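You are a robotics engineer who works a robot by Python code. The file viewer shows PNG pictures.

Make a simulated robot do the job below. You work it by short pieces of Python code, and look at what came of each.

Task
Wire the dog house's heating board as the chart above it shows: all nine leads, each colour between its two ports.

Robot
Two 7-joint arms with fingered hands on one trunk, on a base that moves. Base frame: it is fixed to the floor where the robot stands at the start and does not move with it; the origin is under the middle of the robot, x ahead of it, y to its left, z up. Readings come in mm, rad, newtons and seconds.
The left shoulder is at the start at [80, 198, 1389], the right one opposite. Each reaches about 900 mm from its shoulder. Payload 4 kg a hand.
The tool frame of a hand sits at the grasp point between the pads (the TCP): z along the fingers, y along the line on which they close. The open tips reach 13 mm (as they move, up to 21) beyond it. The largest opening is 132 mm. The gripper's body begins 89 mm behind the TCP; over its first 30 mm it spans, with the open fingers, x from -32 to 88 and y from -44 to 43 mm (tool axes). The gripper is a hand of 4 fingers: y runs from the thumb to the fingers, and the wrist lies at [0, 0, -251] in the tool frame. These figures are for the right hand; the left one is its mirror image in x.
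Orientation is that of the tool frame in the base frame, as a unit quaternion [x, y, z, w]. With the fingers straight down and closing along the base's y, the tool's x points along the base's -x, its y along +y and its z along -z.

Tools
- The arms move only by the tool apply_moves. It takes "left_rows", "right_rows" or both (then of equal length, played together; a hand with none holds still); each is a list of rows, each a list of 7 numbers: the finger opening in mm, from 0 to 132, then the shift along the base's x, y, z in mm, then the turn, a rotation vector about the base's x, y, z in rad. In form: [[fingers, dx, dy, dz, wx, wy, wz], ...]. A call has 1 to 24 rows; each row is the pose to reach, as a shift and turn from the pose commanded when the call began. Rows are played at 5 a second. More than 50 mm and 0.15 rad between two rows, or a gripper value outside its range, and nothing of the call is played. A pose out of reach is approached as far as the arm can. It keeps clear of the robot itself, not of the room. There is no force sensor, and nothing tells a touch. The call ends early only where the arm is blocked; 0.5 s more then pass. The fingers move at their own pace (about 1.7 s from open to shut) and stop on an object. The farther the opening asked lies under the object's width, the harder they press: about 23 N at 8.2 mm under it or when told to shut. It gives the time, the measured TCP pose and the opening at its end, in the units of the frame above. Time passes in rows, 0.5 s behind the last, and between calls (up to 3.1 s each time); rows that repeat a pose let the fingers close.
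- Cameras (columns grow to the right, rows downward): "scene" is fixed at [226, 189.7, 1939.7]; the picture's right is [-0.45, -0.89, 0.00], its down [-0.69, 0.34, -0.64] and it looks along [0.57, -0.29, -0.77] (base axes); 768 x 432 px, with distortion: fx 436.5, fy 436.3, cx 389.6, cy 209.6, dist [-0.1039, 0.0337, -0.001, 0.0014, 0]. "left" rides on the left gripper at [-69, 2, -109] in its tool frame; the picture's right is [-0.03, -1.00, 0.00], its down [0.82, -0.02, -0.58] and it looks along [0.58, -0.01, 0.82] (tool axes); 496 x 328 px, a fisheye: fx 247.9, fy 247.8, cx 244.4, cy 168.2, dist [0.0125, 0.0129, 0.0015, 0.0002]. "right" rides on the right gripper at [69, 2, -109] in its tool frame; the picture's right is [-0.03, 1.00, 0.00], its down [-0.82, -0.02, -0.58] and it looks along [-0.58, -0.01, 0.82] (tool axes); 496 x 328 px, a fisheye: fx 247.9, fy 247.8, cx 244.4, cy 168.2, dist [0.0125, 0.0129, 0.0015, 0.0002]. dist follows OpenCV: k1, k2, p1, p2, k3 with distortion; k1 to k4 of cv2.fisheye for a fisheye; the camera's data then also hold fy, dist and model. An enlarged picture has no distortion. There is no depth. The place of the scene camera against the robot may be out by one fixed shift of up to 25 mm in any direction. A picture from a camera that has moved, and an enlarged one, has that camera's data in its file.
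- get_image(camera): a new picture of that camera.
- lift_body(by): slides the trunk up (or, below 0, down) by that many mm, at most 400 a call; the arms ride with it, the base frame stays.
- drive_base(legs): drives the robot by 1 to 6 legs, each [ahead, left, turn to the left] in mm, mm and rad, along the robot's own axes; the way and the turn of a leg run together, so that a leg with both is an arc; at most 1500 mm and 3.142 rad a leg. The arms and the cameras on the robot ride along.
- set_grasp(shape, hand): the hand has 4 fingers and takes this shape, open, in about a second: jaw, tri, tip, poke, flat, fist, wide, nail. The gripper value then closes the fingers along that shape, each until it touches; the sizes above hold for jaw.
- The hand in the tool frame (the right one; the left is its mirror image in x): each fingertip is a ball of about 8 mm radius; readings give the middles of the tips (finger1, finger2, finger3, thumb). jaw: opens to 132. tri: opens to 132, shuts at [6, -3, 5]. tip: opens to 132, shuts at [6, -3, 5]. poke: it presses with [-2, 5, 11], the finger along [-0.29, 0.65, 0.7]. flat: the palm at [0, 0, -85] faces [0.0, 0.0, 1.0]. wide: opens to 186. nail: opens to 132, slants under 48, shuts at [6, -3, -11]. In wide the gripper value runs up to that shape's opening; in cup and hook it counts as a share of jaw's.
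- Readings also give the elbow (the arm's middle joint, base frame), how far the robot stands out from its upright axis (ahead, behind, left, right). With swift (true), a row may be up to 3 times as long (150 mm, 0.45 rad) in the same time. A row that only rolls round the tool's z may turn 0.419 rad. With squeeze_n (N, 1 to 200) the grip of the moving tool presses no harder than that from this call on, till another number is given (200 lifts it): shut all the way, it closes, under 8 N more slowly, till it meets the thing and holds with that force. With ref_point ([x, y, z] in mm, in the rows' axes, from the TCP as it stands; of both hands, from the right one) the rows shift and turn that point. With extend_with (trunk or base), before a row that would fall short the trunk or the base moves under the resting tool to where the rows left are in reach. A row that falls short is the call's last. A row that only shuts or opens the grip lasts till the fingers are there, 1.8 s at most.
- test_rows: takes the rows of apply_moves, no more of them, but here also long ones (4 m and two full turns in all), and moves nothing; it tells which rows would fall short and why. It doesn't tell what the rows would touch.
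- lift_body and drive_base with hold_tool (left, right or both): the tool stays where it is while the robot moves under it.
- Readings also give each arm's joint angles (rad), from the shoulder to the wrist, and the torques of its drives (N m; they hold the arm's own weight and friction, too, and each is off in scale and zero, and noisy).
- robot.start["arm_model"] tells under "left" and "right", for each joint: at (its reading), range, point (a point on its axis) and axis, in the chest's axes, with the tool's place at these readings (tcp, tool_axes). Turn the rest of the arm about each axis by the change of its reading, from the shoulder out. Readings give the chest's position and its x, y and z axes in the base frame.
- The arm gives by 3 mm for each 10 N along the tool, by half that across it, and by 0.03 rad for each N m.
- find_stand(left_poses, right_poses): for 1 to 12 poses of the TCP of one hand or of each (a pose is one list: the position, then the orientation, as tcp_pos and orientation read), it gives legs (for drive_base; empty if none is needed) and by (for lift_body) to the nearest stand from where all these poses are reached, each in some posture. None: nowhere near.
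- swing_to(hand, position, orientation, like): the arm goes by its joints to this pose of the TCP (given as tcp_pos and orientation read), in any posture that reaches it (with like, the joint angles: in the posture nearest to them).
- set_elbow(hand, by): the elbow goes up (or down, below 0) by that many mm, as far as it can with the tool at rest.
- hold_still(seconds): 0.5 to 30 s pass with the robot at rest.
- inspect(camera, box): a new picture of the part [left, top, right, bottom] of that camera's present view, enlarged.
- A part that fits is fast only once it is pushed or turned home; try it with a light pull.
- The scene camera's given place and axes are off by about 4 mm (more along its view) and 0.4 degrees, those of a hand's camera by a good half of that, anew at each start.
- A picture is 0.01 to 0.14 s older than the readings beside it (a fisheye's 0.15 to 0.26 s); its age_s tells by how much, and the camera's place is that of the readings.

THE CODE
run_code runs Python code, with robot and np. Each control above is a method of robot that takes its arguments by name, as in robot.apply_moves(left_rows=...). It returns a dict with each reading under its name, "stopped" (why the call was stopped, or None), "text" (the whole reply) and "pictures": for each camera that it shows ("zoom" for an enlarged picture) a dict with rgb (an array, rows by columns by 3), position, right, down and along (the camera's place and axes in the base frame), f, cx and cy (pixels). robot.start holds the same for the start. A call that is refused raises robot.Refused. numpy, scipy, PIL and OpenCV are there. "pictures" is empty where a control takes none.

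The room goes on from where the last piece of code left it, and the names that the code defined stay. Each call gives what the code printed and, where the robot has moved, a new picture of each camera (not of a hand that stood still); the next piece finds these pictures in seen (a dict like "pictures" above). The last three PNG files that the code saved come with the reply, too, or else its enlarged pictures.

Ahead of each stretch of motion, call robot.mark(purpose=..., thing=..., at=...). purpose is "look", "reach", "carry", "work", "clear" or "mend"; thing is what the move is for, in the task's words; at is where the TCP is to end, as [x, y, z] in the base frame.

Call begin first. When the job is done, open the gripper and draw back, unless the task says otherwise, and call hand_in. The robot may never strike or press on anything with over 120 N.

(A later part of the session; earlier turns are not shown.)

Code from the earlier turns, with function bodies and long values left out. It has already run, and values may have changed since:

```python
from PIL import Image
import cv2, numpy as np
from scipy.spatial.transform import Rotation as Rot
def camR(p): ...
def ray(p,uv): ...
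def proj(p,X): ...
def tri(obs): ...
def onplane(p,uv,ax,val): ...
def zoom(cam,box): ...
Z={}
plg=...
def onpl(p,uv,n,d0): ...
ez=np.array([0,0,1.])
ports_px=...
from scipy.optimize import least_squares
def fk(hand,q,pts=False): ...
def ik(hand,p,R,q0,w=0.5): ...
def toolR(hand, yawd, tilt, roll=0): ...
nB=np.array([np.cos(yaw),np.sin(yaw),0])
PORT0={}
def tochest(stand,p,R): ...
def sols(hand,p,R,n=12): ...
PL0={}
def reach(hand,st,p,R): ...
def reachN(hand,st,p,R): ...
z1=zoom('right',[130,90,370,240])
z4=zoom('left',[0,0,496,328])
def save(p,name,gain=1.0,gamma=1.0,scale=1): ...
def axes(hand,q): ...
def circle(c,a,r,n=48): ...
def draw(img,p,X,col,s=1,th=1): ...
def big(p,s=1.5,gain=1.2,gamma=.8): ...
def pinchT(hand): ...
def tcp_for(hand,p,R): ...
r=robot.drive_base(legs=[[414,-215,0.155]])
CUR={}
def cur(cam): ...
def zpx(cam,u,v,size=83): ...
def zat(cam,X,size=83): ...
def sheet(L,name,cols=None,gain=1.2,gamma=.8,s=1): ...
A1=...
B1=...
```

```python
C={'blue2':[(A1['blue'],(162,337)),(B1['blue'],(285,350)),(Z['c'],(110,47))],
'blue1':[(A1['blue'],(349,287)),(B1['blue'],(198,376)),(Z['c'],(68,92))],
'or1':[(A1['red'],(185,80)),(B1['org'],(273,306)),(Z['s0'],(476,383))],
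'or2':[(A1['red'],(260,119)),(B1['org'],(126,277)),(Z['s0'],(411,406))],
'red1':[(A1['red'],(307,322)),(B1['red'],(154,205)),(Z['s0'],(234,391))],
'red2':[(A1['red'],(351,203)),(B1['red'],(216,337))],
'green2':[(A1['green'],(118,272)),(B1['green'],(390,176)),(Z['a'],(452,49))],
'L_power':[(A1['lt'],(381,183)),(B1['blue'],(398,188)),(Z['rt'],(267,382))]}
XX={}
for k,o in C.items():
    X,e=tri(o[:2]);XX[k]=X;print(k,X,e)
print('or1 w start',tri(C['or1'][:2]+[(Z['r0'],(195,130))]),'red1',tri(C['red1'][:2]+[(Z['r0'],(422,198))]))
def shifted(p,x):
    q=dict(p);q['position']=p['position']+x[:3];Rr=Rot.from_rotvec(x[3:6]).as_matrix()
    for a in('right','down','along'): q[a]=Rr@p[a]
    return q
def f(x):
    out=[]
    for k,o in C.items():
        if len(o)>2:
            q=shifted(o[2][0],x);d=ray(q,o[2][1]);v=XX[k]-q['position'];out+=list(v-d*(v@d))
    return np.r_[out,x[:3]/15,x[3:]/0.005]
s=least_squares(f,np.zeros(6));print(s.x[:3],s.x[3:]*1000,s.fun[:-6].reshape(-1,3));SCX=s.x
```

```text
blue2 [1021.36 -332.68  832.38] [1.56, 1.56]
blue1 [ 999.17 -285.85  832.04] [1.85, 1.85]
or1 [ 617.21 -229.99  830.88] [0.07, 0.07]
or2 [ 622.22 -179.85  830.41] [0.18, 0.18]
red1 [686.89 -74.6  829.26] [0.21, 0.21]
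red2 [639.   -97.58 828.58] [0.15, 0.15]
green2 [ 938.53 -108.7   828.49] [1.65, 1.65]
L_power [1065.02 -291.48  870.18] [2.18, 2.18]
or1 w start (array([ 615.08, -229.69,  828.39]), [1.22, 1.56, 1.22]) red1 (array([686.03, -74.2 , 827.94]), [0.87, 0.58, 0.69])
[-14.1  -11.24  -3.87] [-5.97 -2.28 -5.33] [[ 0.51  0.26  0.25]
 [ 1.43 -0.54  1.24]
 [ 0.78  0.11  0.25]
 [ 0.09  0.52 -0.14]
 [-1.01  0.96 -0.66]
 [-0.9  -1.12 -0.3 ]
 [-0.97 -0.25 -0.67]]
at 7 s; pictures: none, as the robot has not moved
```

```python
from scipy.ndimage import map_coordinates, gaussian_filter
from scipy.spatial import ConvexHull
def pose(r,h): return np.array(r[h+'_tcp_pos'],float),Rot.from_quat(r[h+'_orientation']).as_matrix()
def intool(p,T,R):
    q=dict(p);q['position']=R.T@(p['position']-T)
    for a in('right','down','along'): q[a]=R.T@p[a]
    return q
q=intool(z1,np.array([403.4,-262.4,1028.4]),Rot.from_quat([0,1,0,0]).as_matrix());print(q['position'])
for uv,x in [((110/2,350/2),29),((840/2,340/2),29),((190/2,607/2),-7),((783/2,594/2),-7),((315/2,388/2),18),((635/2,384/2),18),((358/2,617/2),-18),((615/2,612/2),-18)]: print(onplane(q,uv,0,x))
DIM={'p':dict(rb=6.7,Lb=27.,rp=2.7,Lp=9.),'j':dict(rb=6.3,Lb=28.,rp=1.8,Lp=14.)}
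KIND=dict(blue='p',red='p',orange='p',purple='p',black='p',white='p',yellow='j',green='j',pink='j')
def frame_u(u):
    a=np.cross(u,[0.05,0.02,1.]);a/=np.linalg.norm(a);return a,np.cross(u,a)
def plug_samples(p,c,u,D,n=14):
    """3D outline points (with inside reference points and a part label) of the plug as seen from camera p"""
    o=p['position'];a,b=frame_u(u);S=[]
    def sil(r):
        v=o-c;vp=v-u*(v@u);d=np.linalg.norm(vp);e1=vp/d;e2=np.cross(u,e1);al=np.arccos(min(1,r/d));return e1,e2,al
    e1,e2,al=sil(D['rb']);rad=lambda t:np.cos(t)*e1+np.sin(t)*e2
    for sg in(1,-1):
        for s in np.linspace(1.5,D['Lb']-1.5,n): S.append((c-u*s+D['rb']*rad(sg*al),u,c-u*s,0))
    along=(o-c)@u
    for s,facing,lab in((0,along>0,1),(D['Lb'],along<-D['Lb'],2)):
        ts=np.linspace(al+.2,2*np.pi-al-.2,n) if facing else np.linspace(-al+.2,al-.2,n)
        for t in ts:
            lat=abs(np.sin(t))*D['rb']
            if lab==2 and lat<4.3 and (facing or abs(along+D['Lb'])<.6*np.linalg.norm(o-c)): continue
            if lab==1 and facing and lat<D['rp']+.7: continue
            S.append((c-u*s+D['rb']*rad(t),rad(t+np.pi/2),c-u*D['Lb']/2,lab))
    e1,e2,al=sil(D['rp']);v=(o-c)/np.linalg.norm(o-c)
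    hid=0 if along>0 else (D['rb']*(-v@u)/(v@e1))
    for sg in(1,-1):
        for s in np.linspace(1,D['Lp']-D['rp'],5): S.append((c+u*s+D['rp']*(np.cos(al)*e1+sg*np.sin(al)*e2),u,c+u*s,3))
    cs=c+u*(D['Lp']-D['rp']);w=u-v*(u@v);w/=np.linalg.norm(w);e=np.cross(v,w)
    for t in np.linspace(-1.3,1.3,7): S.append((cs+D['rp']*(np.cos(t)*w+np.sin(t)*e),-np.sin(t)*w+np.cos(t)*e,cs,4))
    return S
def body_hull(p,c,u,D):
    U=np.vstack([proj(p,circle(c-u*s,u,D['rb'],40)) for s in(0,D['Lb'])]);return U[ConvexHull(U).vertices]
def draw_plug(img,p,c,u,D,s=1,col=(0,255,0)):
    for X,t,i,l in plug_samples(p,c,u,D):
        U=(proj(p,X)+.5)*s-.5;cv2.circle(img,tuple(np.round(U*16).astype(int)),16,col if l<3 else (255,0,255),-1,cv2.LINE_AA,4)
    return img
def uvec(yawd,pitchd=0):
    a,b=np.radians([yawd,pitchd]);return np.array([np.cos(a)*np.cos(b),np.sin(a)*np.cos(b),np.sin(b)])
# corner measurements on the plane of the plug axes
for nm,p,pts in[('green',B1['green'],[(314,227),(366,270),(224,362),(272,403),(390,176),(340,248)]),('pur',A1['pur'],[(150,170),(149,234),(277,164),(277,227),(311,191)])]:
    X=onplane(p,pts,2,829);print(nm,np.linalg.norm(X[0]-X[1]),np.linalg.norm(X[2]-X[3]),np.linalg.norm(X[0]-X[2]),np.linalg.norm(X[1]-X[3]),np.linalg.norm(X[4]-(X[0]+X[1])/2),np.linalg.norm(X[4]-(X[2]+X[3])/2))
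```

```text
[  68.1    2.1 -108.8]
[ 29.   -35.02 -24.31]
[ 29.    37.67 -25.74]
[ -7.   -34.64 -22.39]
[ -7.    39.39 -21.97]
[ 18.   -17.29 -12.32]
[ 18.    20.32 -13.04]
[-18.   -15.58 -12.52]
[-18.    20.52 -12.44]
green 12.366670237624135 12.204307463701468 27.58584563662551 28.251645159251044 13.906869514251365 41.825494320718825
pur 12.565910985580002 12.480874982885714 29.236238438129767 30.26464141004648 37.541390464984694 7.810843385599923
at 7 s; pictures: none, as the robot has not moved
```

```python
DIM={'p':dict(rb=6.2,Lb=28.,rp=2.7,Lp=9.5),'j':dict(rb=6.2,Lb=28.,rp=1.75,Lp=14.)}
ZS={k:shifted(Z[k],SCX) for k in('th','lf','rt','a','b','c','s0')}
def fyaw(x):
    n=uvec(x[0]);P={k:onpl(ZS[z],uv,n,x[1]) for k,(z,uv) in ports_px.items()}
    lo=np.array([v[2] for v in P.values() if v[2]<930]);hi=np.array([v[2] for v in P.values() if v[2]>930])
    return np.r_[lo-lo.mean(),hi-hi.mean(),XX['L_power']@n-x[1]]
s=least_squares(fyaw,[8.9,1007]);print(s.x,s.fun)
YAW=s.x[0];nB=uvec(YAW);tB=uvec(YAW+90);RB=np.array([nB,tB,ez]);dF=s.x[1]
PORT={k:onpl(ZS[z],uv,nB,dF) for k,(z,uv) in ports_px.items()}
for k,v in PORT.items(): print(k.ljust(10),v,RB@v)
for k,(z,a,b) in plg.items():
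    A=onplane(ZS[z],a,2,829);B=onplane(ZS[z],b,2,829);d=(A-B)/np.linalg.norm(A-B);PL0[k]=(B+5*d,np.degrees(np.arctan2(d[1],d[0])))
A=onplane(B1['yel'],(186,240),2,829);PL0['yel1']=(A,182)
for zc in(1300,1340):
    st=(426.4,-183.9,8.55,zc);print(zc)
    for h,ks in(('left',['supply','vent','inside','T_power','T_mat','heatmat','T_fan','T_outside','outside']),('right',['T_bowl','T_fan','T_spare','outside','bowl','L_power','lamp','door'])):
        for k in ks:
            R=toolR(h,YAW,8 if PORT[k][2]<930 else 1)
            q,e=reach(h,st,tcp_for(h,PORT[k]-24*nB,R),R);q2,e2=reach(h,st,tcp_for(h,PORT[k]-70*nB,R),R);print(h,k.ljust(10),q,round(e),round(e2))
    for h,ks in(('left',['red1','or1','yel1','blue1','green1']),('right',['white1','white2','pink1','pur1','blk2'])):
        for k in ks:
            p,a=PL0[k];R=toolR(h,a,1);q,e=reach(h,st,tcp_for(h,p,R),R);print(h,k.ljust(10),q,round(e))
```

```text
[   8.88 1007.28] [-0.09  0.16  0.47  0.47  0.14 -0.14  0.08 -0.35 -0.25  0.44  0.04 -0.96  0.01 -0.05 -0.6   0.4  -0.01  0.25  0.  ]
T_power    [992.68 171.69 872.39] [1007.28   16.44  872.39]
T_mat      [1000.9   119.05  872.64] [1007.28  -36.83  872.64]
T_bowl     [1009.21   65.86  872.95] [1007.28  -90.66  872.95]
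T_fan      [1017.49   12.81  872.95] [1007.28 -144.36  872.95]
T_inside   [1025.75  -40.04  872.62] [1007.28 -197.84  872.62]
T_outside  [1034.06  -93.28  872.34] [1007.28 -251.74  872.34]
T_spare    [1042.34 -146.26  872.56] [1007.28 -305.35  872.56]
heatmat    [1015.56   25.18  991.79] [1007.28 -131.84  991.79]
inside     [987.21 206.73 991.74] [1007.28   51.91  991.74]
vent       [966.89 336.8  991.18] [1007.28  183.56  991.18]
supply     [965.78 343.9  872.13] [1007.28  190.75  872.13]
outside    [1043.17 -151.6   992.18] [1007.28 -310.76  992.18]
bowl       [1064.71 -289.54  991.77] [1007.28 -450.37  991.77]
L_power    [1064.88 -290.63  872.22] [1007.28 -451.47  872.22]
L_lamp     [1073.37 -344.98  872.91] [1007.28 -506.48  872.91]
L_door     [1081.81 -398.98  872.52] [1007.28 -561.14  872.52]
lamp       [1097.22 -497.64  992.03] [1007.28 -661.    992.03]
door       [1105.09 -548.04  871.52] [1007.28 -712.01  871.52]
1300
left supply     [0.49 0.34 0.6  0.86 2.51 2.07 0.4 ] 0 0
left vent       [0.45 0.45 0.93 0.57 2.16 2.51 0.14] 0 0
left inside     [0.21 0.22 1.13 0.66 2.04 2.65 0.26] 0 0
left T_power    [0.15 0.1  0.71 1.08 2.39 2.19 0.66] 0 0
left T_mat      [0.03 0.09 0.71 1.11 2.36 2.21 0.76] 0 0
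left heatmat    [-0.16  0.2   1.15  0.67  2.03  2.66  0.62] 0 0
left T_fan      [-0.2   0.14  0.67  1.09  2.34  2.2   0.99] 0 0
left T_outside  [-0.41  0.29  0.57  0.99  2.34  2.14  1.23] 0 0
left outside    [-0.48  0.56  0.72  0.7   2.09  2.58  1.01] 0 0
right T_bowl     [-0.66  0.75  0.25  0.66  2.46  1.88  1.62] 0 0
right T_fan      [-0.58  0.55  0.39  0.82  2.4   2.01  1.47] 0 0
right T_spare    [-0.3   0.21  0.61  1.07  2.33  2.19  1.09] 0 0
right outside    [-0.27  0.29  1.02  0.71  2.    2.68  0.7 ] 0 0
right bowl       [0.01 0.17 1.17 0.67 2.02 2.67 0.44] 0 0
right L_power    [0.01 0.11 0.68 1.12 2.36 2.21 0.77] 0 0
right lamp       [0.41 0.44 0.86 0.69 2.07 2.61 0.08] 0 0
right door       [0.52 0.43 0.53 0.82 2.53 2.03 0.38] 0 0
left red1       [-0.65 -0.6   0.89  1.59  2.2   2.43 -2.78] 0
left or1        [-1.08 -0.36  0.73  1.55  2.17  2.51 -1.86] 0
left yel1       [-0.09 -0.9   0.62  2.11  2.26  2.35 -2.47] 0
left blue1      [-0.76  0.85  0.11  0.56  2.55  1.82  2.16] 0
left green1     [-0.3  -0.03  0.76  1.08  2.34  2.25  0.48] 0
right white1     [-0.88  1.21 -0.21  0.33  2.7   1.49  1.47] 15
right white2     [-0.84  0.91  0.07  0.5   2.59  1.76  1.62] 0
right pink1      [-1.08  0.18  0.67  0.89  2.41  2.15  0.02] 0
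right pur1       [ 0.12 -0.81  0.83  1.83  2.27  2.37 -1.12] 0
right blk2       [ 0.56 -0.27  0.78  1.36  2.25  2.37  0.66] 0
1340
left supply     [0.49 0.37 0.5  0.84 2.58 1.93 0.47] 0 0
left vent       [0.45 0.43 0.81 0.65 2.24 2.4  0.22] 0 0
left inside     [0.21 0.2  1.   0.76 2.13 2.53 0.36] 0 0
left T_power    [0.15 0.12 0.62 1.06 2.47 2.04 0.74] 0 0
left T_mat      [0.03 0.1  0.62 1.09 2.45 2.06 0.85] 0 0
left heatmat    [-0.16  0.2   0.97  0.81  2.09  2.58  0.69] 0 0
left T_fan      [-0.2   0.15  0.58  1.07  2.42  2.05  1.08] 0 0
left T_outside  [-0.41  0.3   0.49  0.96  2.43  1.99  1.32] 0 0
left outside    [-0.48  0.54  0.61  0.77  2.19  2.45  1.11] 0 0
right T_bowl     [-0.66  0.81  0.14  0.58  2.54  1.71  1.71] 0 0
right T_fan      [-0.58  0.57  0.31  0.76  2.48  1.85  1.56] 0 0
right T_spare    [-0.3   0.22  0.53  1.04  2.42  2.03  1.18] 0 0
right outside    [-0.27  0.29  0.85  0.85  2.08  2.59  0.78] 0 0
right bowl       [0.01 0.17 0.99 0.82 2.09 2.59 0.51] 0 0
right L_power    [0.01 0.12 0.59 1.1  2.45 2.06 0.86] 0 0
right lamp       [0.41 0.41 0.81 0.69 2.21 2.44 0.22] 0 0
right door       [0.52 0.45 0.44 0.78 2.61 1.88 0.45] 0 0
left red1       [-0.65 -0.54  0.74  1.58  2.32  2.27 -2.66] 0
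left or1        [-1.08 -0.32  0.61  1.53  2.31  2.31 -1.72] 0
left yel1       [-0.09 -0.86  0.54  2.04  2.39  2.16 -2.35] 0
left blue1      [-0.76  1.07 -0.14  0.37  2.68  1.53  2.28] 0
left green1     [-0.3   0.01  0.64  1.07  2.43  2.1   0.57] 0
right white1     [-0.88  1.15 -0.21  0.33  2.75  1.37  1.51] 25
right white2     [-0.84  1.14 -0.21  0.33  2.71  1.46  1.74] 3
right pink1      [-1.08  0.22  0.56  0.86  2.49  2.    0.1 ] 0
right pur1       [ 0.12 -0.73  0.68  1.82  2.38  2.21 -1.02] 0
right blk2       [ 0.56 -0.23  0.67  1.34  2.36  2.2   0.77] 0
at 7 s; pictures: none, as the robot has not moved
```

```python
from scipy.interpolate import PchipInterpolator
ST={};CMD={};YW={'left':188.5,'right':8.5};GRIP={'left':132.,'right':26.};LOG=[]
def upd(r,sync=('left','right')):
    ST.clear();ST.update({k:v for k,v in r.items() if k!='pictures'})
    for h in sync: CMD[h]=pose(r,h)
    if r.get('stopped'): print('STOPPED',r['stopped'])
    return r
def params(h,T,R):
    l=R[:,1]*(1 if h=='right' else -1);yw=np.degrees(np.arctan2(-l[0],l[1]));roll=np.degrees(np.arcsin(l[2]))
    yw+=360*np.round((YW[h]-yw)/360);tilt=np.degrees(np.arcsin(R[:,2]@uvec(yw)))
    return np.r_[T+R@pinchT(h),yw,tilt,roll]
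def here(h): return params(h,*pose(ST,h))
def cmdp(h): return params(h,*CMD[h])
def topose(h,w):
    R=toolR(h,w[3],w[4],w[5]);return tcp_for(h,w[:3],R),R
def W(p,yaw,tilt,roll=0,g=None): return (np.r_[np.array(p,float),yaw,tilt,roll],g)
def plan(h,wps,v=46,w=0.145):
    P=[cmdp(h)];G=[GRIP[h]]
    for a,g in wps: P.append(a);G.append(G[-1] if g is None else g)
    P=np.array(P);G=np.array(G,float)
    def cost(a,b):
        (T0,R0),(T1,R1)=topose(h,a),topose(h,b)
        return max(np.linalg.norm(T1-T0)/v,np.linalg.norm(np.radians(a[3:]-b[3:]))/w,1e-4)
    s=np.r_[0,np.cumsum([max(cost(a,b),.3) for a,b in zip(P,P[1:])])]
    F=PchipInterpolator(s,np.c_[P,G]);ss=np.linspace(0,s[-1],200);D=F(ss)
    c=np.r_[0,np.cumsum([max(cost(a[:6],b[:6]),abs(a[6]-b[6])/18) for a,b in zip(D,D[1:])])]
    return F,ss,c
def rows_for(h,pl,N,ramp=1.5):
    F,ss,c=pl;t=(np.arange(N)+.5);sp=np.minimum(1,np.minimum(t,N-t)/ramp);f=np.cumsum(sp)/sp.sum()
    D=F(np.interp(f*c[-1],c,ss));T0,R0=CMD[h];out=[];prev=np.zeros(3)
    for d in D:
        T,R=topose(h,d[:6]);rv=Rot.from_matrix(R@R0.T).as_rotvec();a=np.linalg.norm(rv)
        if a>1e-6:
            alt=rv/a*(a-2*np.pi)
            if np.linalg.norm(alt-prev)<np.linalg.norm(rv-prev): rv=alt
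        prev=rv;out.append([float(np.clip(d[6],0,132)),*map(float,T-T0),*map(float,rv)])
    return out,D
def move(left=None,right=None,v=46,w=0.145,N=None,dry=False,hold=0,sync=True,**kw):
    J={h:x for h,x in(('left',left),('right',right)) if x}
    pl={h:plan(h,x,v,w) for h,x in J.items()}
    n=max(int(np.ceil(max(p[2][-1] for p in pl.values())+1.35)),N or 1);ramp=1.5
    if n>24-hold: 
        n=int(np.ceil(max(p[2][-1] for p in pl.values())+.05));ramp=.5
    RW={};DD={}
    for h in J:
        RW[h],DD[h]=rows_for(h,pl[h],n,ramp);RW[h]+=[RW[h][-1]]*hold
    if len(RW[h])>24: raise Exception(f'too long: {n} rows')
    t=robot.test_rows(**{h+'_rows':x for h,x in RW.items()})
    if dry: print(n,t['text']);return RW,DD
    if 'short' in t['text'] and 'no row' not in t['text'].lower() and not kw.pop('force',False): print(t['text']);raise Exception('test failed')
    r=robot.apply_moves(**{h+'_rows':x for h,x in RW.items()},**kw)
    for h in J:
        CMD[h]=topose(h,DD[h][-1][:6]);YW[h]=DD[h][-1][3];GRIP[h]=DD[h][-1][6]
    upd(r,())
    for h in J:
        e=here(h)-cmdp(h);print(h,'n',n,'at',here(h),'err',e,'grip',r[h+'_grip_width'])
        if sync or r.get('stopped'): CMD[h]=pose(r,h)
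    return r
def B(n,t,z): return n*nB+t*tB+z*ez
robot.mark(purpose='reach',thing='black lead plug',at=[900,-518,870])
r=upd(robot.lift_body(by=-92));print(here('left'),here('right'),ST['chest position'],PL0['blk2'])
p,a=PL0['blk2']
mv=dict(right=[W(p+[0,0,40]-10*uvec(a),a,1,g=24)],left=[W(B(895,-100,925),260,12),W(B(897,-25,935),291,25)])
_=move(**mv,dry=True)
```

```text
[855.   -81.69 905.7  188.6    0.    -0.  ] [ 881.72 -381.21  948.66    8.6    -0.11    0.01] [429.9, -184.8, 1302.4] (array([ 895.37, -522.62,  829.  ]), np.float64(-22.130319390436334))
15 every row is in reach
left fingertips at the last pose, as now bent (base frame): [[811.0, 111.0, 906.0], [823.0, 80.0, 921.0], [961.0, 133.0, 921.0], [950.0, 164.0, 906.0]]
right fingertips at the last pose, as now bent (base frame): [[860.0, -487.0, 868.0], [894.0, -500.0, 869.0], [878.0, -539.0, 869.0], [844.0, -525.0, 867.0]]
at 8 s; pictures: scene, right, left
```

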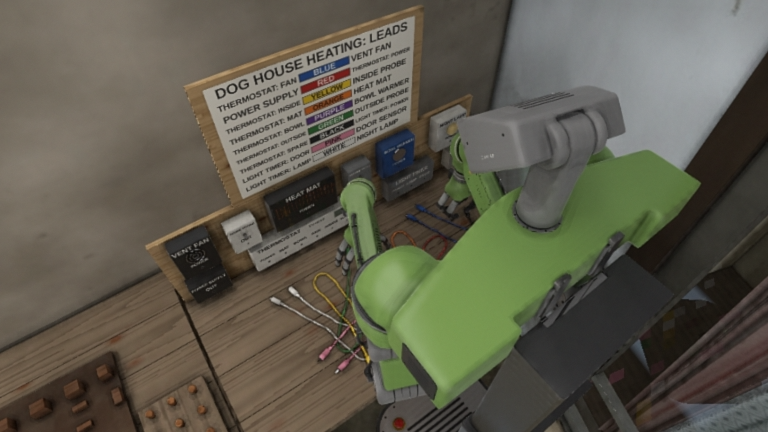

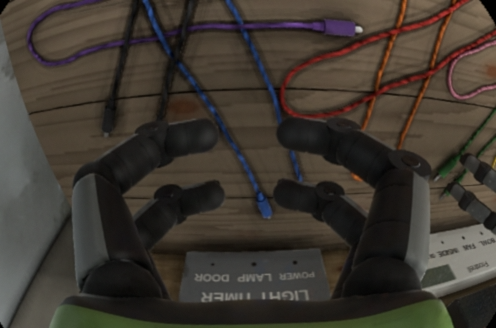

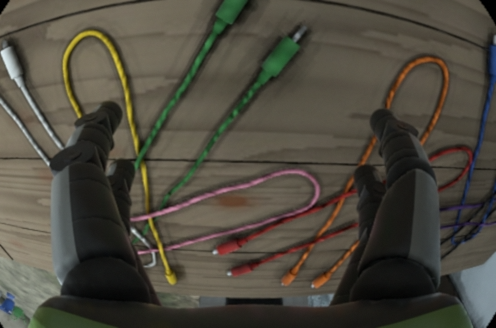

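```python
import inspect as _i
def move(left=None,right=None,v=46,w=0.145,N=None,dry=False,hold=0,sync=True,force=False,**kw):
    J={h:x for h,x in(('left',left),('right',right)) if x}
    pl={h:plan(h,x,v,w) for h,x in J.items()}
    n=max(int(np.ceil(max(p[2][-1] for p in pl.values())+1.35)),N or 1);ramp=1.5
    if n>24-hold: 
        n=int(np.ceil(max(p[2][-1] for p in pl.values())+.05));ramp=.5
    RW={};DD={}
    for h in J:
        RW[h],DD[h]=rows_for(h,pl[h],n,ramp);RW[h]+=[RW[h][-1]]*hold
    if len(RW[h])>24: raise Exception(f'too long: {n} rows')
    t=robot.test_rows(**{h+'_rows':x for h,x in RW.items()})
    if dry: print(n,t['text']);return RW,DD
    if not t['text'].startswith('every row is in reach') and not force: print(t['text']);raise Exception('test failed')
    r=robot.apply_moves(**{h+'_rows':x for h,x in RW.items()},**kw)
    for h in J:
        CMD[h]=topose(h,DD[h][-1][:6]);YW[h]=DD[h][-1][3];GRIP[h]=DD[h][-1][6]
    upd(r,())
    for h in J:
        e=here(h)-cmdp(h);print(h,'n',n,'at',here(h),'err',e,'grip',r[h+'_grip_width'])
        if sync or r.get('stopped'): CMD[h]=pose(r,h)
    return r
def cur(cam):
    r=robot.get_image(camera=cam);p=r['pictures'][cam];CUR[cam]=p;p['cam']=cam;p['st']=dict(ST);return p
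def zpx(cam,u,v,size=83):
    Wd,H=(768,432) if cam=='scene' else (496,328)
    hw=size/2*(16/9 if cam=='scene' else 1);hh=size/2
    b=[max(0,u-hw),max(0,v-hh),min(Wd,u+hw),min(H,v+hh)]
    p=robot.inspect(camera=cam,box=[int(round(x)) for x in b])['pictures']['zoom'];p['cam']=cam;p['st']=dict(ST);return p
cur('left');cur('right')
A2=dict(blue=zpx('right',265,205),blk=zpx('right',110,115),pur=zpx('right',342,30),lt=zpx('right',254,262,110))
B2=dict(green=zpx('left',282,52),red=zpx('left',235,258))
robot.mark(purpose='reach',thing='black lead plug',at=[870,-512,858])
r=move(**mv)
cur('left');cur('right')
A3=dict(blk=zat('right',p+10*uvec(a),110))
sheet(list(A2.values())+list(B2.values()),'a.png');sheet([A3['blk']],'b.png',s=1.5,gain=1.5)
```

```text
left n 15 at [890.76 112.08 933.9  291.06  25.12  -0.27] err [ 0.64 -1.64 -1.1   0.06  0.12 -0.27] grip 132.0
right n 15 at [ 886.56 -518.42  868.56  -22.15    1.15    0.11] err [ 0.45  0.43 -0.44 -0.02  0.15  0.11] grip 24.1
at 12 s; pictures: scene, right, left, a.png, b.png
```

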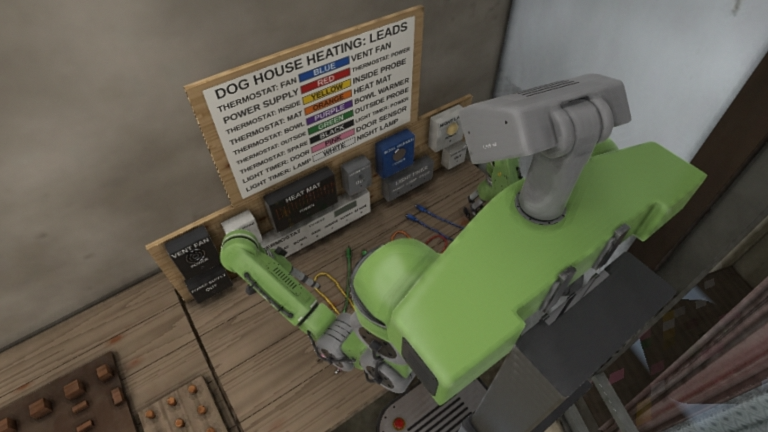

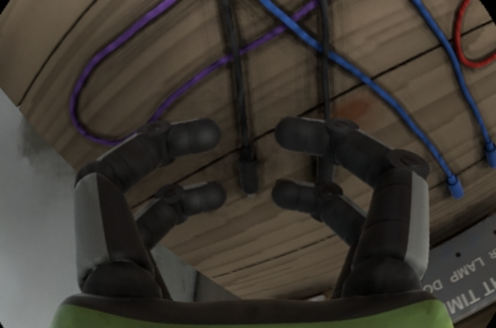

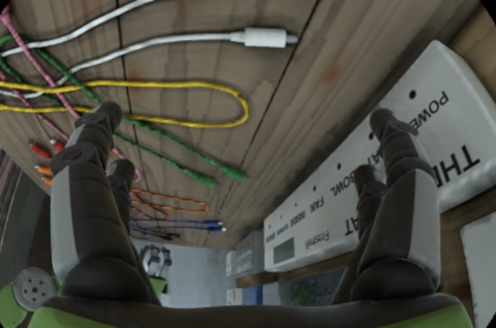

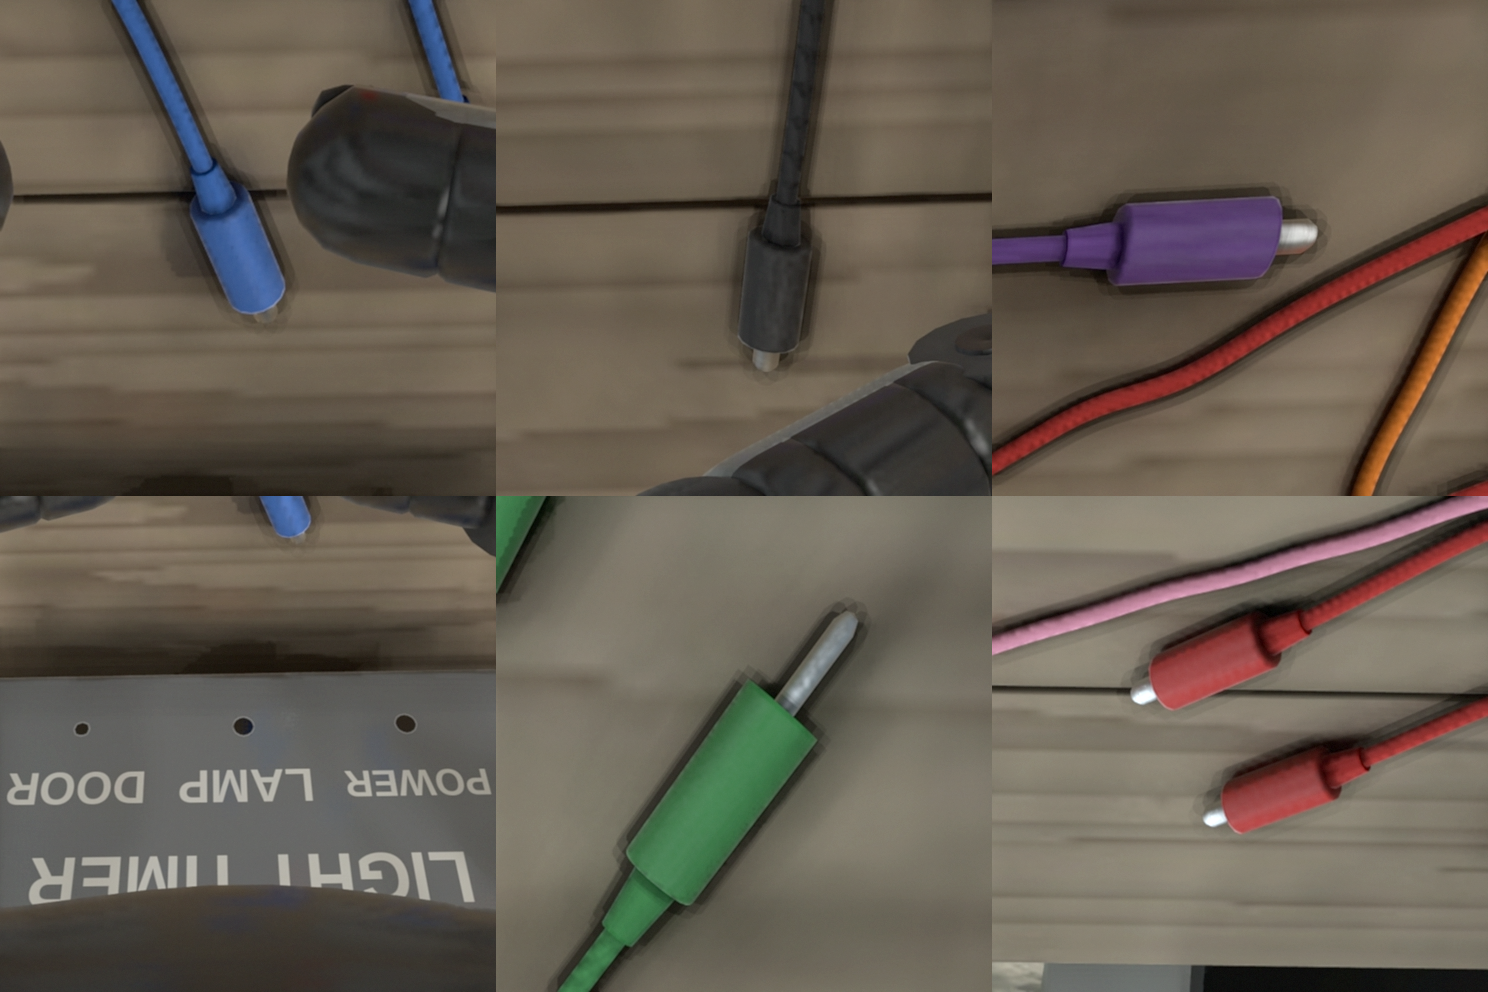

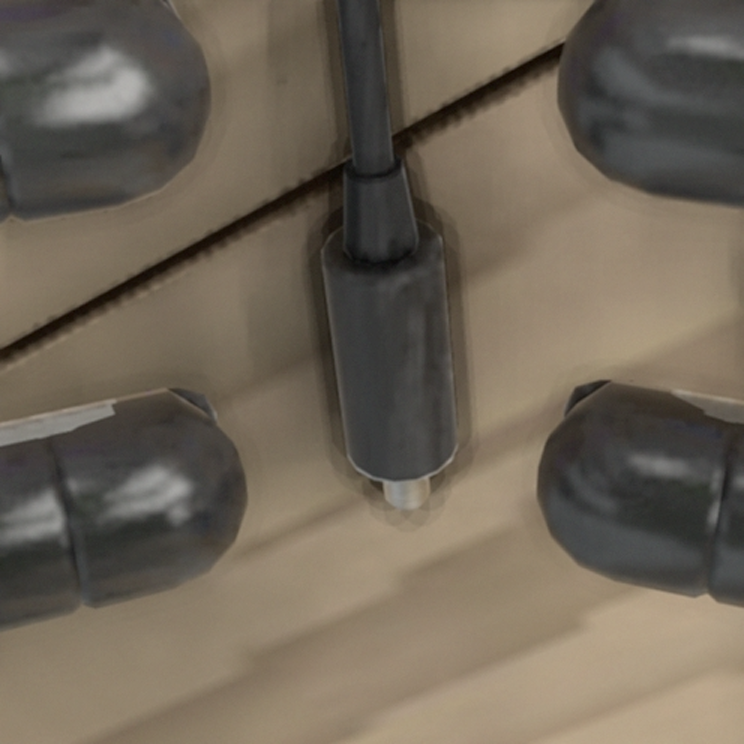

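```python
def labof(p):
    if '_lab' not in p:
        a=cv2.GaussianBlur(p['rgb'].astype(np.float32)/255,(0,0),0.9);p['_lab']=cv2.cvtColor(a,cv2.COLOR_RGB2LAB);p['_hsv']=cv2.cvtColor(a,cv2.COLOR_RGB2HSV)
    return p['_lab']
HUE=dict(red=358,orange=24,yellow=50,green=130,blue=217,purple=275,pink=335)
def sig(x): return 1/(1+np.exp(-np.clip(x,-30,30)))
def plugness(p,col):
    k='_m'+col
    if k not in p:
        L=labof(p);H,S,V=p['_hsv'].transpose(2,0,1)
        if col=='black': m=sig((0.16-S)/0.03)*sig((0.42-V)/.04)
        elif col=='white': m=sig((0.14-S)/0.03)*sig((V-0.42)/.04)
        else:
            dh=abs((H-HUE[col]+180)%360-180);m=sig((dict(orange=14,yellow=14,red=14,pink=22).get(col,35)-dh)/3)*sig((S-dict(orange=.55,yellow=.55,red=.45,pink=.2).get(col,.3))/.04)
        p[k]=m.astype(np.float32)
    return p[k]
def samp(img,U):
    if img.ndim==2: return map_coordinates(img,[U[...,1],U[...,0]],order=1,mode='nearest')
    return np.stack([map_coordinates(img[...,i],[U[...,1],U[...,0]],order=1,mode='nearest') for i in range(img.shape[2])],-1)
def arr(S): return [np.array([s[i] for s in S]) for i in range(4)]
def find_edges(p,c,u,D,col,wmm,mask=None,pin=True):
    X,T,I,Lb=arr(plug_samples(p,c,u,D));U=proj(p,X);t=proj(p,X+.1*T)-U;n=np.c_[-t[:,1],t[:,0]];n/=np.linalg.norm(n,axis=1)[:,None]
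    n*=np.sign(np.sum(n*(U-proj(p,I)),1))[:,None]
    ppm=np.linalg.norm(proj(p,c+np.array(p['right']))-proj(p,c));w=max(2.5,wmm*ppm);s=np.arange(-w-4,w+4.01,.5)
    Q=U[:,None]+s[None,:,None]*n[:,None];L=samp(labof(p),Q);M=samp(plugness(p,col),Q)
    g=np.linalg.norm(L[:,4:]-L[:,:-4],axis=2)[:,6:-6];Mi=M[:,:-16].copy();Mi=(M[:,1:-15]+M[:,3:-13])/2;Mo=(M[:,15:-1]+M[:,13:-3])/2;sc=s[8:-8]
    body=(Lb<3)[:,None]
    score=np.where(body,np.sqrt(g)*(np.clip(Mi-Mo,0,1)+.03),np.sqrt(g)*.3)*np.exp(-.5*(sc/w)**2)
    j=score.argmax(1);best=score[np.arange(len(j)),j]
    # subpixel by centroid of the gradient near the peak
    wt=g**2*(abs(sc[None]-sc[j][:,None])<=1.6);off=(wt*sc).sum(1)/np.maximum(wt.sum(1),1e-9)
    E=U+off[:,None]*n;Hh,Ww=p['rgb'].shape[:2]
    ok=(best>.5)&(E[:,0]>3)&(E[:,0]<Ww-4)&(E[:,1]>3)&(E[:,1]<Hh-4)
    ok&=~((Lb>=3)&(samp(plugness(p,col),U)>.5)&(col not in('black','white')))
    hull=body_hull(p,c,u,D).astype(np.float32)
    for i in np.where(Lb>=3)[0]:
        if not pin or cv2.pointPolygonTest(hull,tuple(map(float,U[i])),True)>-3: ok[i]=False
    if mask is not None: ok&=~mask(p,X)
    return dict(E=E,n=n,ok=ok,lab=Lb,ppm=ppm,p=p)
def edge_res(ed,c,u,D,p=None):
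    """distance (px) of found edge points from the model outline, by ray geometry"""
    p=p or ed['p'];ok=ed['ok']
    if not ok.any(): return np.zeros(0)
    if 'dc' not in ed: ed['dc']=np.atleast_2d(ray(ed['p'],ed['E'][ok]))@np.linalg.inv(camR(ed['p']))
    d=ed['dc']@camR(p);o=p['position'];lab=ed['lab'][ok];v=c-o;out=np.zeros(len(d))
    m=np.cross(d,u);m/=np.linalg.norm(m,axis=1)[:,None];dl=abs(m@v)
    out[lab==0]=dl[lab==0]-D['rb'];out[lab==3]=(dl[lab==3]-D['rp'])*.5
    for l,s in((1,0),(2,D['Lb'])):
        k=lab==l
        if k.any():
            C_=circle(c-u*s,u,D['rb'],25)[:-1];a,b=frame_u(u);cc=c-u*s-o
            dk=d[k];t=(cc@u)/(dk@u+1e-12);r_=dk*t[:,None]-cc
            # refine nearest rim point for each ray
            if 'th%d'%l not in ed:
                th=np.linspace(0,2*np.pi,180,endpoint=False);P=cc+D['rb']*(np.outer(np.cos(th),a)+np.outer(np.sin(th),b))
                dist=np.linalg.norm(np.cross(dk[:,None],P[None]),axis=2);ed['th%d'%l]=th[dist.argmin(1)]
            th=ed['th%d'%l];P=cc+D['rb']*(np.outer(np.cos(th),a)+np.outer(np.sin(th),b));T=-np.outer(np.sin(th),a)+np.outer(np.cos(th),b)
            mm=np.cross(dk,T);mm/=np.linalg.norm(mm,axis=1)[:,None];out[k]=(mm*P).sum(1)
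    k=lab==4
    if k.any(): out[k]=(np.linalg.norm(np.cross(d[k],c+u*(D['Lp']-D['rp'])-o),axis=1)-D['rp'])*.5
    return out*ed['ppm']
def fit_plug(views,col,c,yawd,pitchd,prior,ws=(3,1.5,.7,.4),D=None,mask=None,pin=True):
    D=D or DIM[KIND[col]];x=np.r_[c,yawd,pitchd]
    for w in ws:
        eds=[find_edges(p,x[:3],uvec(*x[3:]),D,col,w,mask,pin) for p in views]
        def f(y): return np.r_[np.concatenate([edge_res(e,y[:3],uvec(*y[3:]),D) for e in eds]),prior(y)]
        npx=sum(e['ok'].sum() for e in eds);fs=max(1.,w*1.5)
        def g(y):
            r_=f(y);a=r_[:npx];r_[:npx]=np.sign(a)*fs*np.sqrt(np.log1p((a/fs)**2));return r_
        s=least_squares(g,x,x_scale=[1,1,1,2,2]);x=s.x
    rr=f(x)[:npx];sd=np.sqrt(np.diag(np.linalg.pinv(s.jac.T@s.jac)))
    return x,dict(eds=eds,rms=float(np.sqrt(np.mean(np.minimum(rr**2,9)))),n=int(npx),sd=sd)
def show_fit(p,x,col,ed=None,s=1,gain=1.3,D=None):
    D=D or DIM[KIND[col]];img=big(p,s,gain);draw_plug(img,p,x[:3],uvec(*x[3:]),D,s,(0,255,0) if col!='green' else (255,255,0))
    if ed is not None:
        for E in ed['E'][ed['ok']]: cv2.circle(img,tuple(np.round(((E+.5)*s-.5)*16).astype(int)),12,(255,0,0),-1,cv2.LINE_AA,4)
    return img
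PV={'blk2':('black',[(A1['blk'],(158,273),(181,165)),(A2['blk'],(272,345),(285,240)),(A3['blk'],(269,298),(254,177))]),
'blue2':('blue',[(A1['blue'],(154,315),(122,238)),(A2['blue'],(259,292),(219,208)),(B1['blue'],(281,369),(262,410))]),
'pur2':('purple',[(A1['pur'],(273,195),(148,202)),(A2['pur'],(281,238),(127,245))]),
'green2':('green',[(B1['green'],(340,249),(249,380)),(B2['green'],(287,213),(165,380)),(A1['green'],(146,245),(206,203))]),
'red1':('red',[(B1['red'],(177,192),(270,144)),(B2['red'],(173,188),(275,142))]),
'red2':('red',[(B1['red'],(241,325),(328,286)),(B2['red'],(245,315),(337,277))])}
ims=[];FITS={}
for k,(col,vs) in PV.items():
    for p_,a_,b_ in vs:
        c=onplane(p_,a_,2,829);e=onplane(p_,b_,2,829);yw=np.degrees(np.arctan2(*(c-e)[1::-1]))
        x,info=fit_plug([p_],col,c,yw,0,lambda y:np.r_[(y[2]-829)/.05,y[4]/.05],ws=(1.5,.8,.5))
        x2,info2=fit_plug([p_],col,x[:3],x[3],0,lambda y:np.r_[(y[2]-829)/20,y[4]/20],ws=(.5,.4))
        print(k,x,round(info['rms'],2),info['n'],'free',x2,round(info2['rms'],2));FITS.setdefault(k,[]).append((x2,info2['eds'][0]))
        ims.append(show_fit(p_,x2,col,info2['eds'][0]))
sheet(ims[:6],'a.png');sheet(ims[6:12],'b.png')
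```

```text
blk2 [ 917.05 -527.47  829.    -18.16   -0.  ] 0.74 38 free [ 916.87 -528.46  825.35  -19.22   -4.27] 0.45
blk2 [ 916.2  -526.08  829.    -18.04   -0.  ] 0.65 47 free [ 919.56 -529.72  823.14  -17.91   -0.47] 0.44
blk2 [ 915.39 -527.41  828.99  -17.96    0.  ] 0.98 48 free [ 918.86 -528.86  824.95  -18.11   -0.84] 0.51
blue2 [1014.16 -335.48  829.     26.65   -0.  ] 0.67 55 free [1005.69 -337.85  839.63   25.31   -9.09] 0.23
blue2 [1014.18 -336.74  829.     26.56   -0.  ] 0.71 52 free [1008.59 -338.33  833.87   25.44   -6.19] 0.22
blue2 [1016.04 -341.75  829.     25.38   -0.  ] 0.39 56 free [1016.12 -339.63  830.66   22.29   -3.5 ] 0.32
pur2 [ 787.36 -297.51  829.     99.55   -0.  ] 0.63 62 free [ 787.51 -299.41  834.25   99.43   -2.9 ] 0.49
pur2 [ 789.79 -298.86  829.     99.47   -0.  ] 0.62 56 free [ 789.96 -301.03  833.27   99.41   -3.03] 0.19
green2 [ 927.6  -103.28  829.    -25.73   -0.  ] 0.85 65 free [ 927.94 -102.45  835.43  -25.76    0.22] 0.95
green2 [ 929.66 -102.42  829.    -25.6    -0.  ] 1.03 65 free [ 929.96 -101.51  833.32  -25.77   -0.06] 0.66
green2 [ 924.89 -101.69  829.    -26.87    0.  ] 0.56 52 free [928.46 -93.39 820.56 -28.36   2.12] 0.44
red1 [693.28 -80.86 829.   133.98  -0.  ] 0.5 60 free [695.52 -81.04 831.1  136.76  -4.08] 0.41
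red1 [696.78 -80.29 829.   133.9   -0.  ] 0.66 54 free [699.21 -80.54 830.43 138.07  -3.94] 0.5
red2 [ 645.49 -104.15  829.    133.68   -0.  ] 0.5 60 free [ 646.59 -104.32  829.73  136.55   -3.44] 0.42
red2 [ 649.22 -103.37  829.    133.69   -0.  ] 0.59 51 free [ 649.59 -103.55  829.06  136.7    -2.48] 0.34
at 12 s; pictures: a.png, b.png
```

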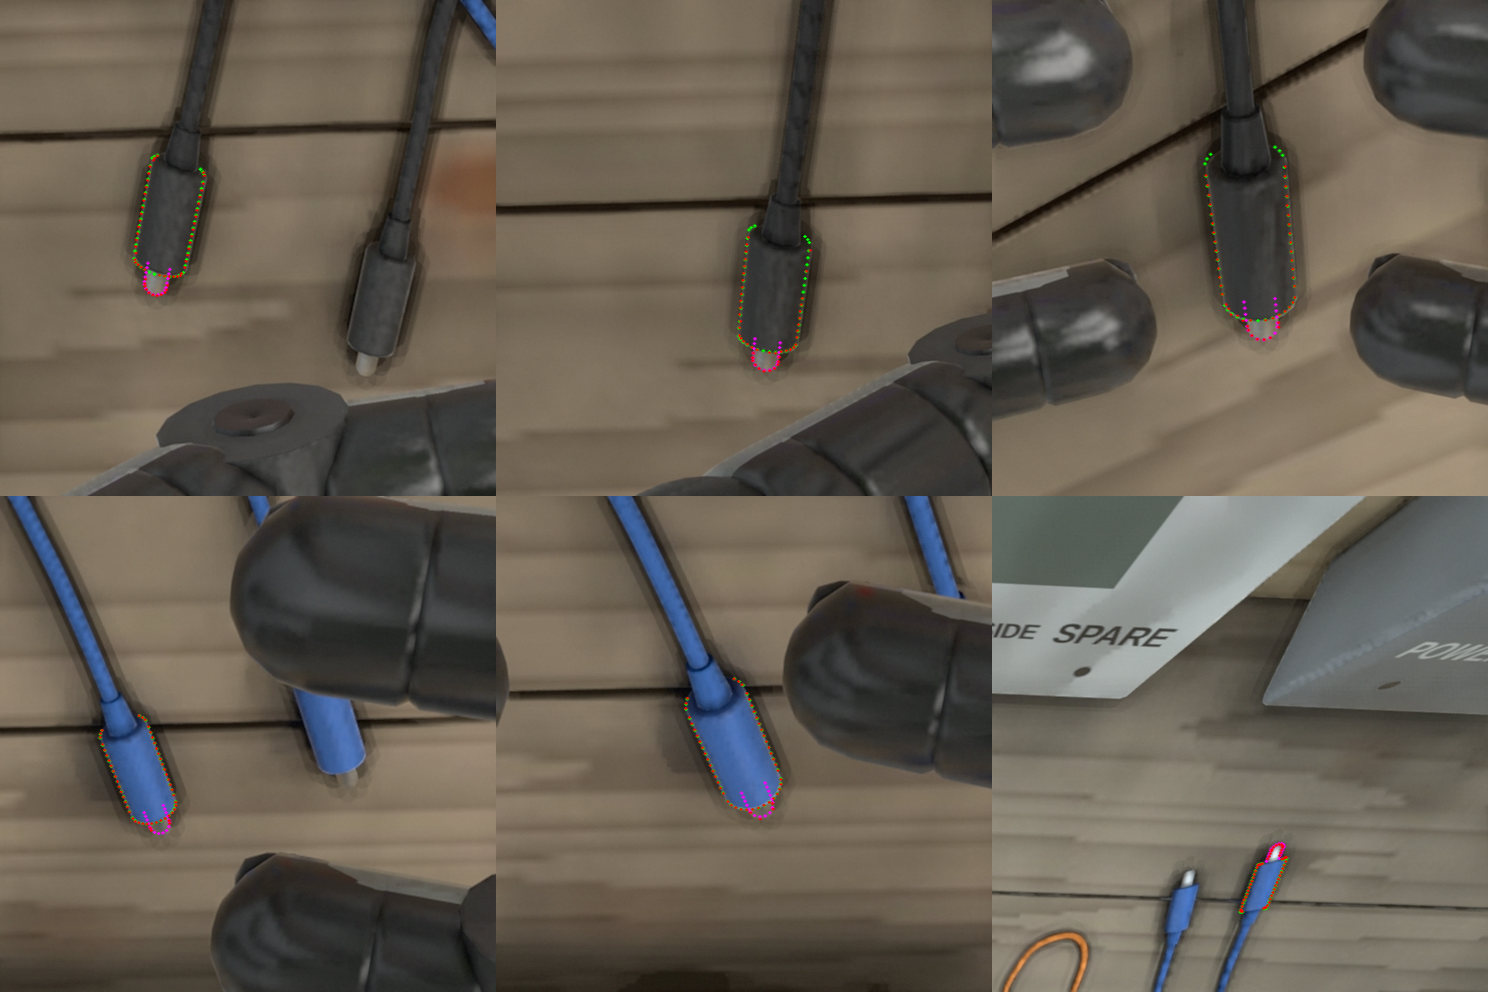

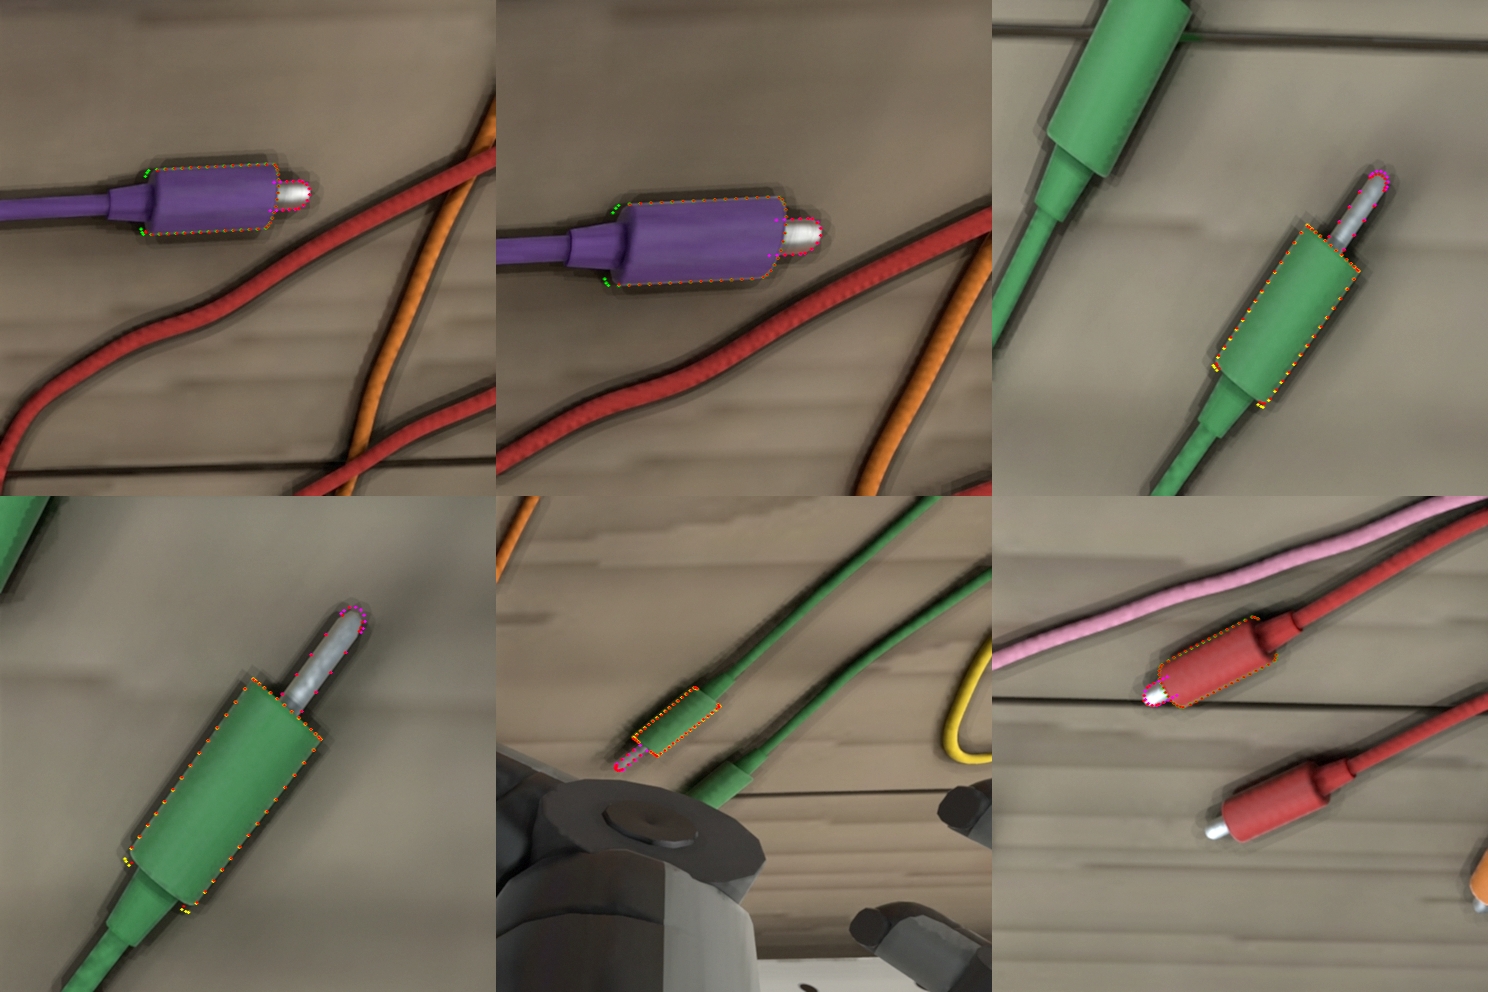

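```python
PK={k:('j' if k in('T_inside','T_outside','inside','outside','L_door','door') else 'p') for k in PORT}
RH={'p':3.15,'j':2.2}
def find_port(p,X,kind,search=8,mask=None):
    """centre (px) of the port near the projection of X"""
    L=labof(p)[...,0];th=np.linspace(0,2*np.pi,32,endpoint=False);ring=lambda r:proj(p,X+r*(np.outer(np.cos(th),tB)+np.outer(np.sin(th),ez)))-proj(p,X)
    U0=proj(p,X);r=RH[kind];ppm=np.linalg.norm(proj(p,X+np.array(p['right']))-U0);w=search*ppm
    gx,gy=np.meshgrid(np.arange(-w,w+.1,1.),np.arange(-w,w+.1,1.));G=np.c_[gx.ravel(),gy.ravel()]+U0
    a=samp(L,G[:,None]+ring(r*.72)[None]);b=samp(L,G[:,None]+ring(r+.25)[None]);c0=samp(L,G[:,None]+ring(r*.3)[None])
    sc=np.percentile(b-a,25,axis=1)+np.mean(b-a,1)*.5-c0.std(1)-.3*c0.mean(1);Uc=G[sc.argmax()];rr=r
    for it in range(3):
        ss=np.arange(-.8,.81,.04);Q=np.stack([Uc+ring(rr+s) for s in ss],1);P=samp(L,Q);g=np.gradient(P,axis=1);g=np.clip(g,0,None)
        j=g.argmax(1);wt=g**2*(abs(ss[None]-ss[j][:,None])<.25);d=(wt*ss).sum(1)/np.maximum(wt.sum(1),1e-9);st=g.max(1)
        ok=st>.25*np.median(st)
        s=least_squares(lambda y:(d-y[0]*np.cos(th)-y[1]*np.sin(th)-y[2])[ok],np.zeros(3),loss='cauchy',f_scale=.08)
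        Uc=Uc+proj(p,X+s.x[0]*tB+s.x[1]*ez)-U0;rr+=s.x[2]
    return Uc,rr,float(np.median(abs(s.fun)))
def show_port(img,p,X,Uc,rr,s=1):
    U=proj(p,circle(X,nB,rr+.6))-proj(p,X)+Uc;U=(U+.5)*s-.5
    cv2.polylines(img,[np.round(U*16).astype(np.int32)],True,(0,255,255),1,cv2.LINE_AA,4);return img
cur('left')
B3=dict(th1=zat('left',PORT['T_power']),th2=zat('left',PORT['T_fan']),th3=zat('left',PORT['T_spare']),blue=zat('left',np.array([1000,-320,829.])),green=zat('left',np.array([925,-80,829.])),white=zat('left',PL0['white2'][0]))
POBS=[];ims=[]
for p_,ks in[(A1['lt'],['L_power','L_lamp','L_door']),(A2['lt'],['L_power','L_lamp','L_door']),(B1['blue'],['T_spare','L_power']),(B3['th1'],['T_power']),(B3['th2'],['T_bowl','T_fan','T_inside']),(B3['th3'],['T_outside','T_spare'])]:
    img=big(p_,1)
    for k in ks:
        Uc,rr,e=find_port(p_,PORT[k],PK[k],9);print(k,Uc,round(rr,2),round(e,3),RB@onpl(p_,Uc,nB,dF));show_port(img,p_,PORT[k],Uc,rr);POBS.append((k,p_,Uc))
    ims.append(img)
sheet(ims,'a.png');sheet([B3['blue'],B3['green'],B3['white']],'b.png')
```

```text
L_power [380.88 182.73] 2.97 0.063 [1007.28 -451.31  867.2 ]
L_lamp [236.39 185.71] 2.96 0.062 [1007.28 -505.96  867.1 ]
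L_door [ 92.26 188.59] 1.92 0.075 [1007.28 -560.78  866.95]
L_power [405.22 227.22] 2.97 0.041 [1007.28 -453.03  866.21]
L_lamp [242.93 229.82] 2.92 0.06 [1007.28 -507.24  866.09]
L_door [ 81.45 232.61] 1.97 0.033 [1007.28 -561.54  866.05]
T_spare [ 89.86 175.43] 3.3 0.16 [1007.28 -305.94  876.83]
L_power [397.03 188.75] 3.07 0.225 [1007.28 -449.43  874.78]
T_power [217.94 244.5 ] 3.17 0.062 [1007.28   21.1   869.14]
T_bowl [386.17  83.93] 3.17 0.053 [1007.28  -84.97  868.73]
T_fan [242.15 204.85] 3.17 0.064 [1007.28 -138.25  868.62]
T_inside [137.59 291.76] 2.22 0.1 [1007.28 -191.94  868.29]
T_outside [303.55 161.47] 2.2 0.113 [1007.28 -245.71  868.15]
T_spare [240.55 214.38] 3.29 0.099 [1007.28 -299.93  868.01]
at 12 s; pictures: a.png, b.png
```

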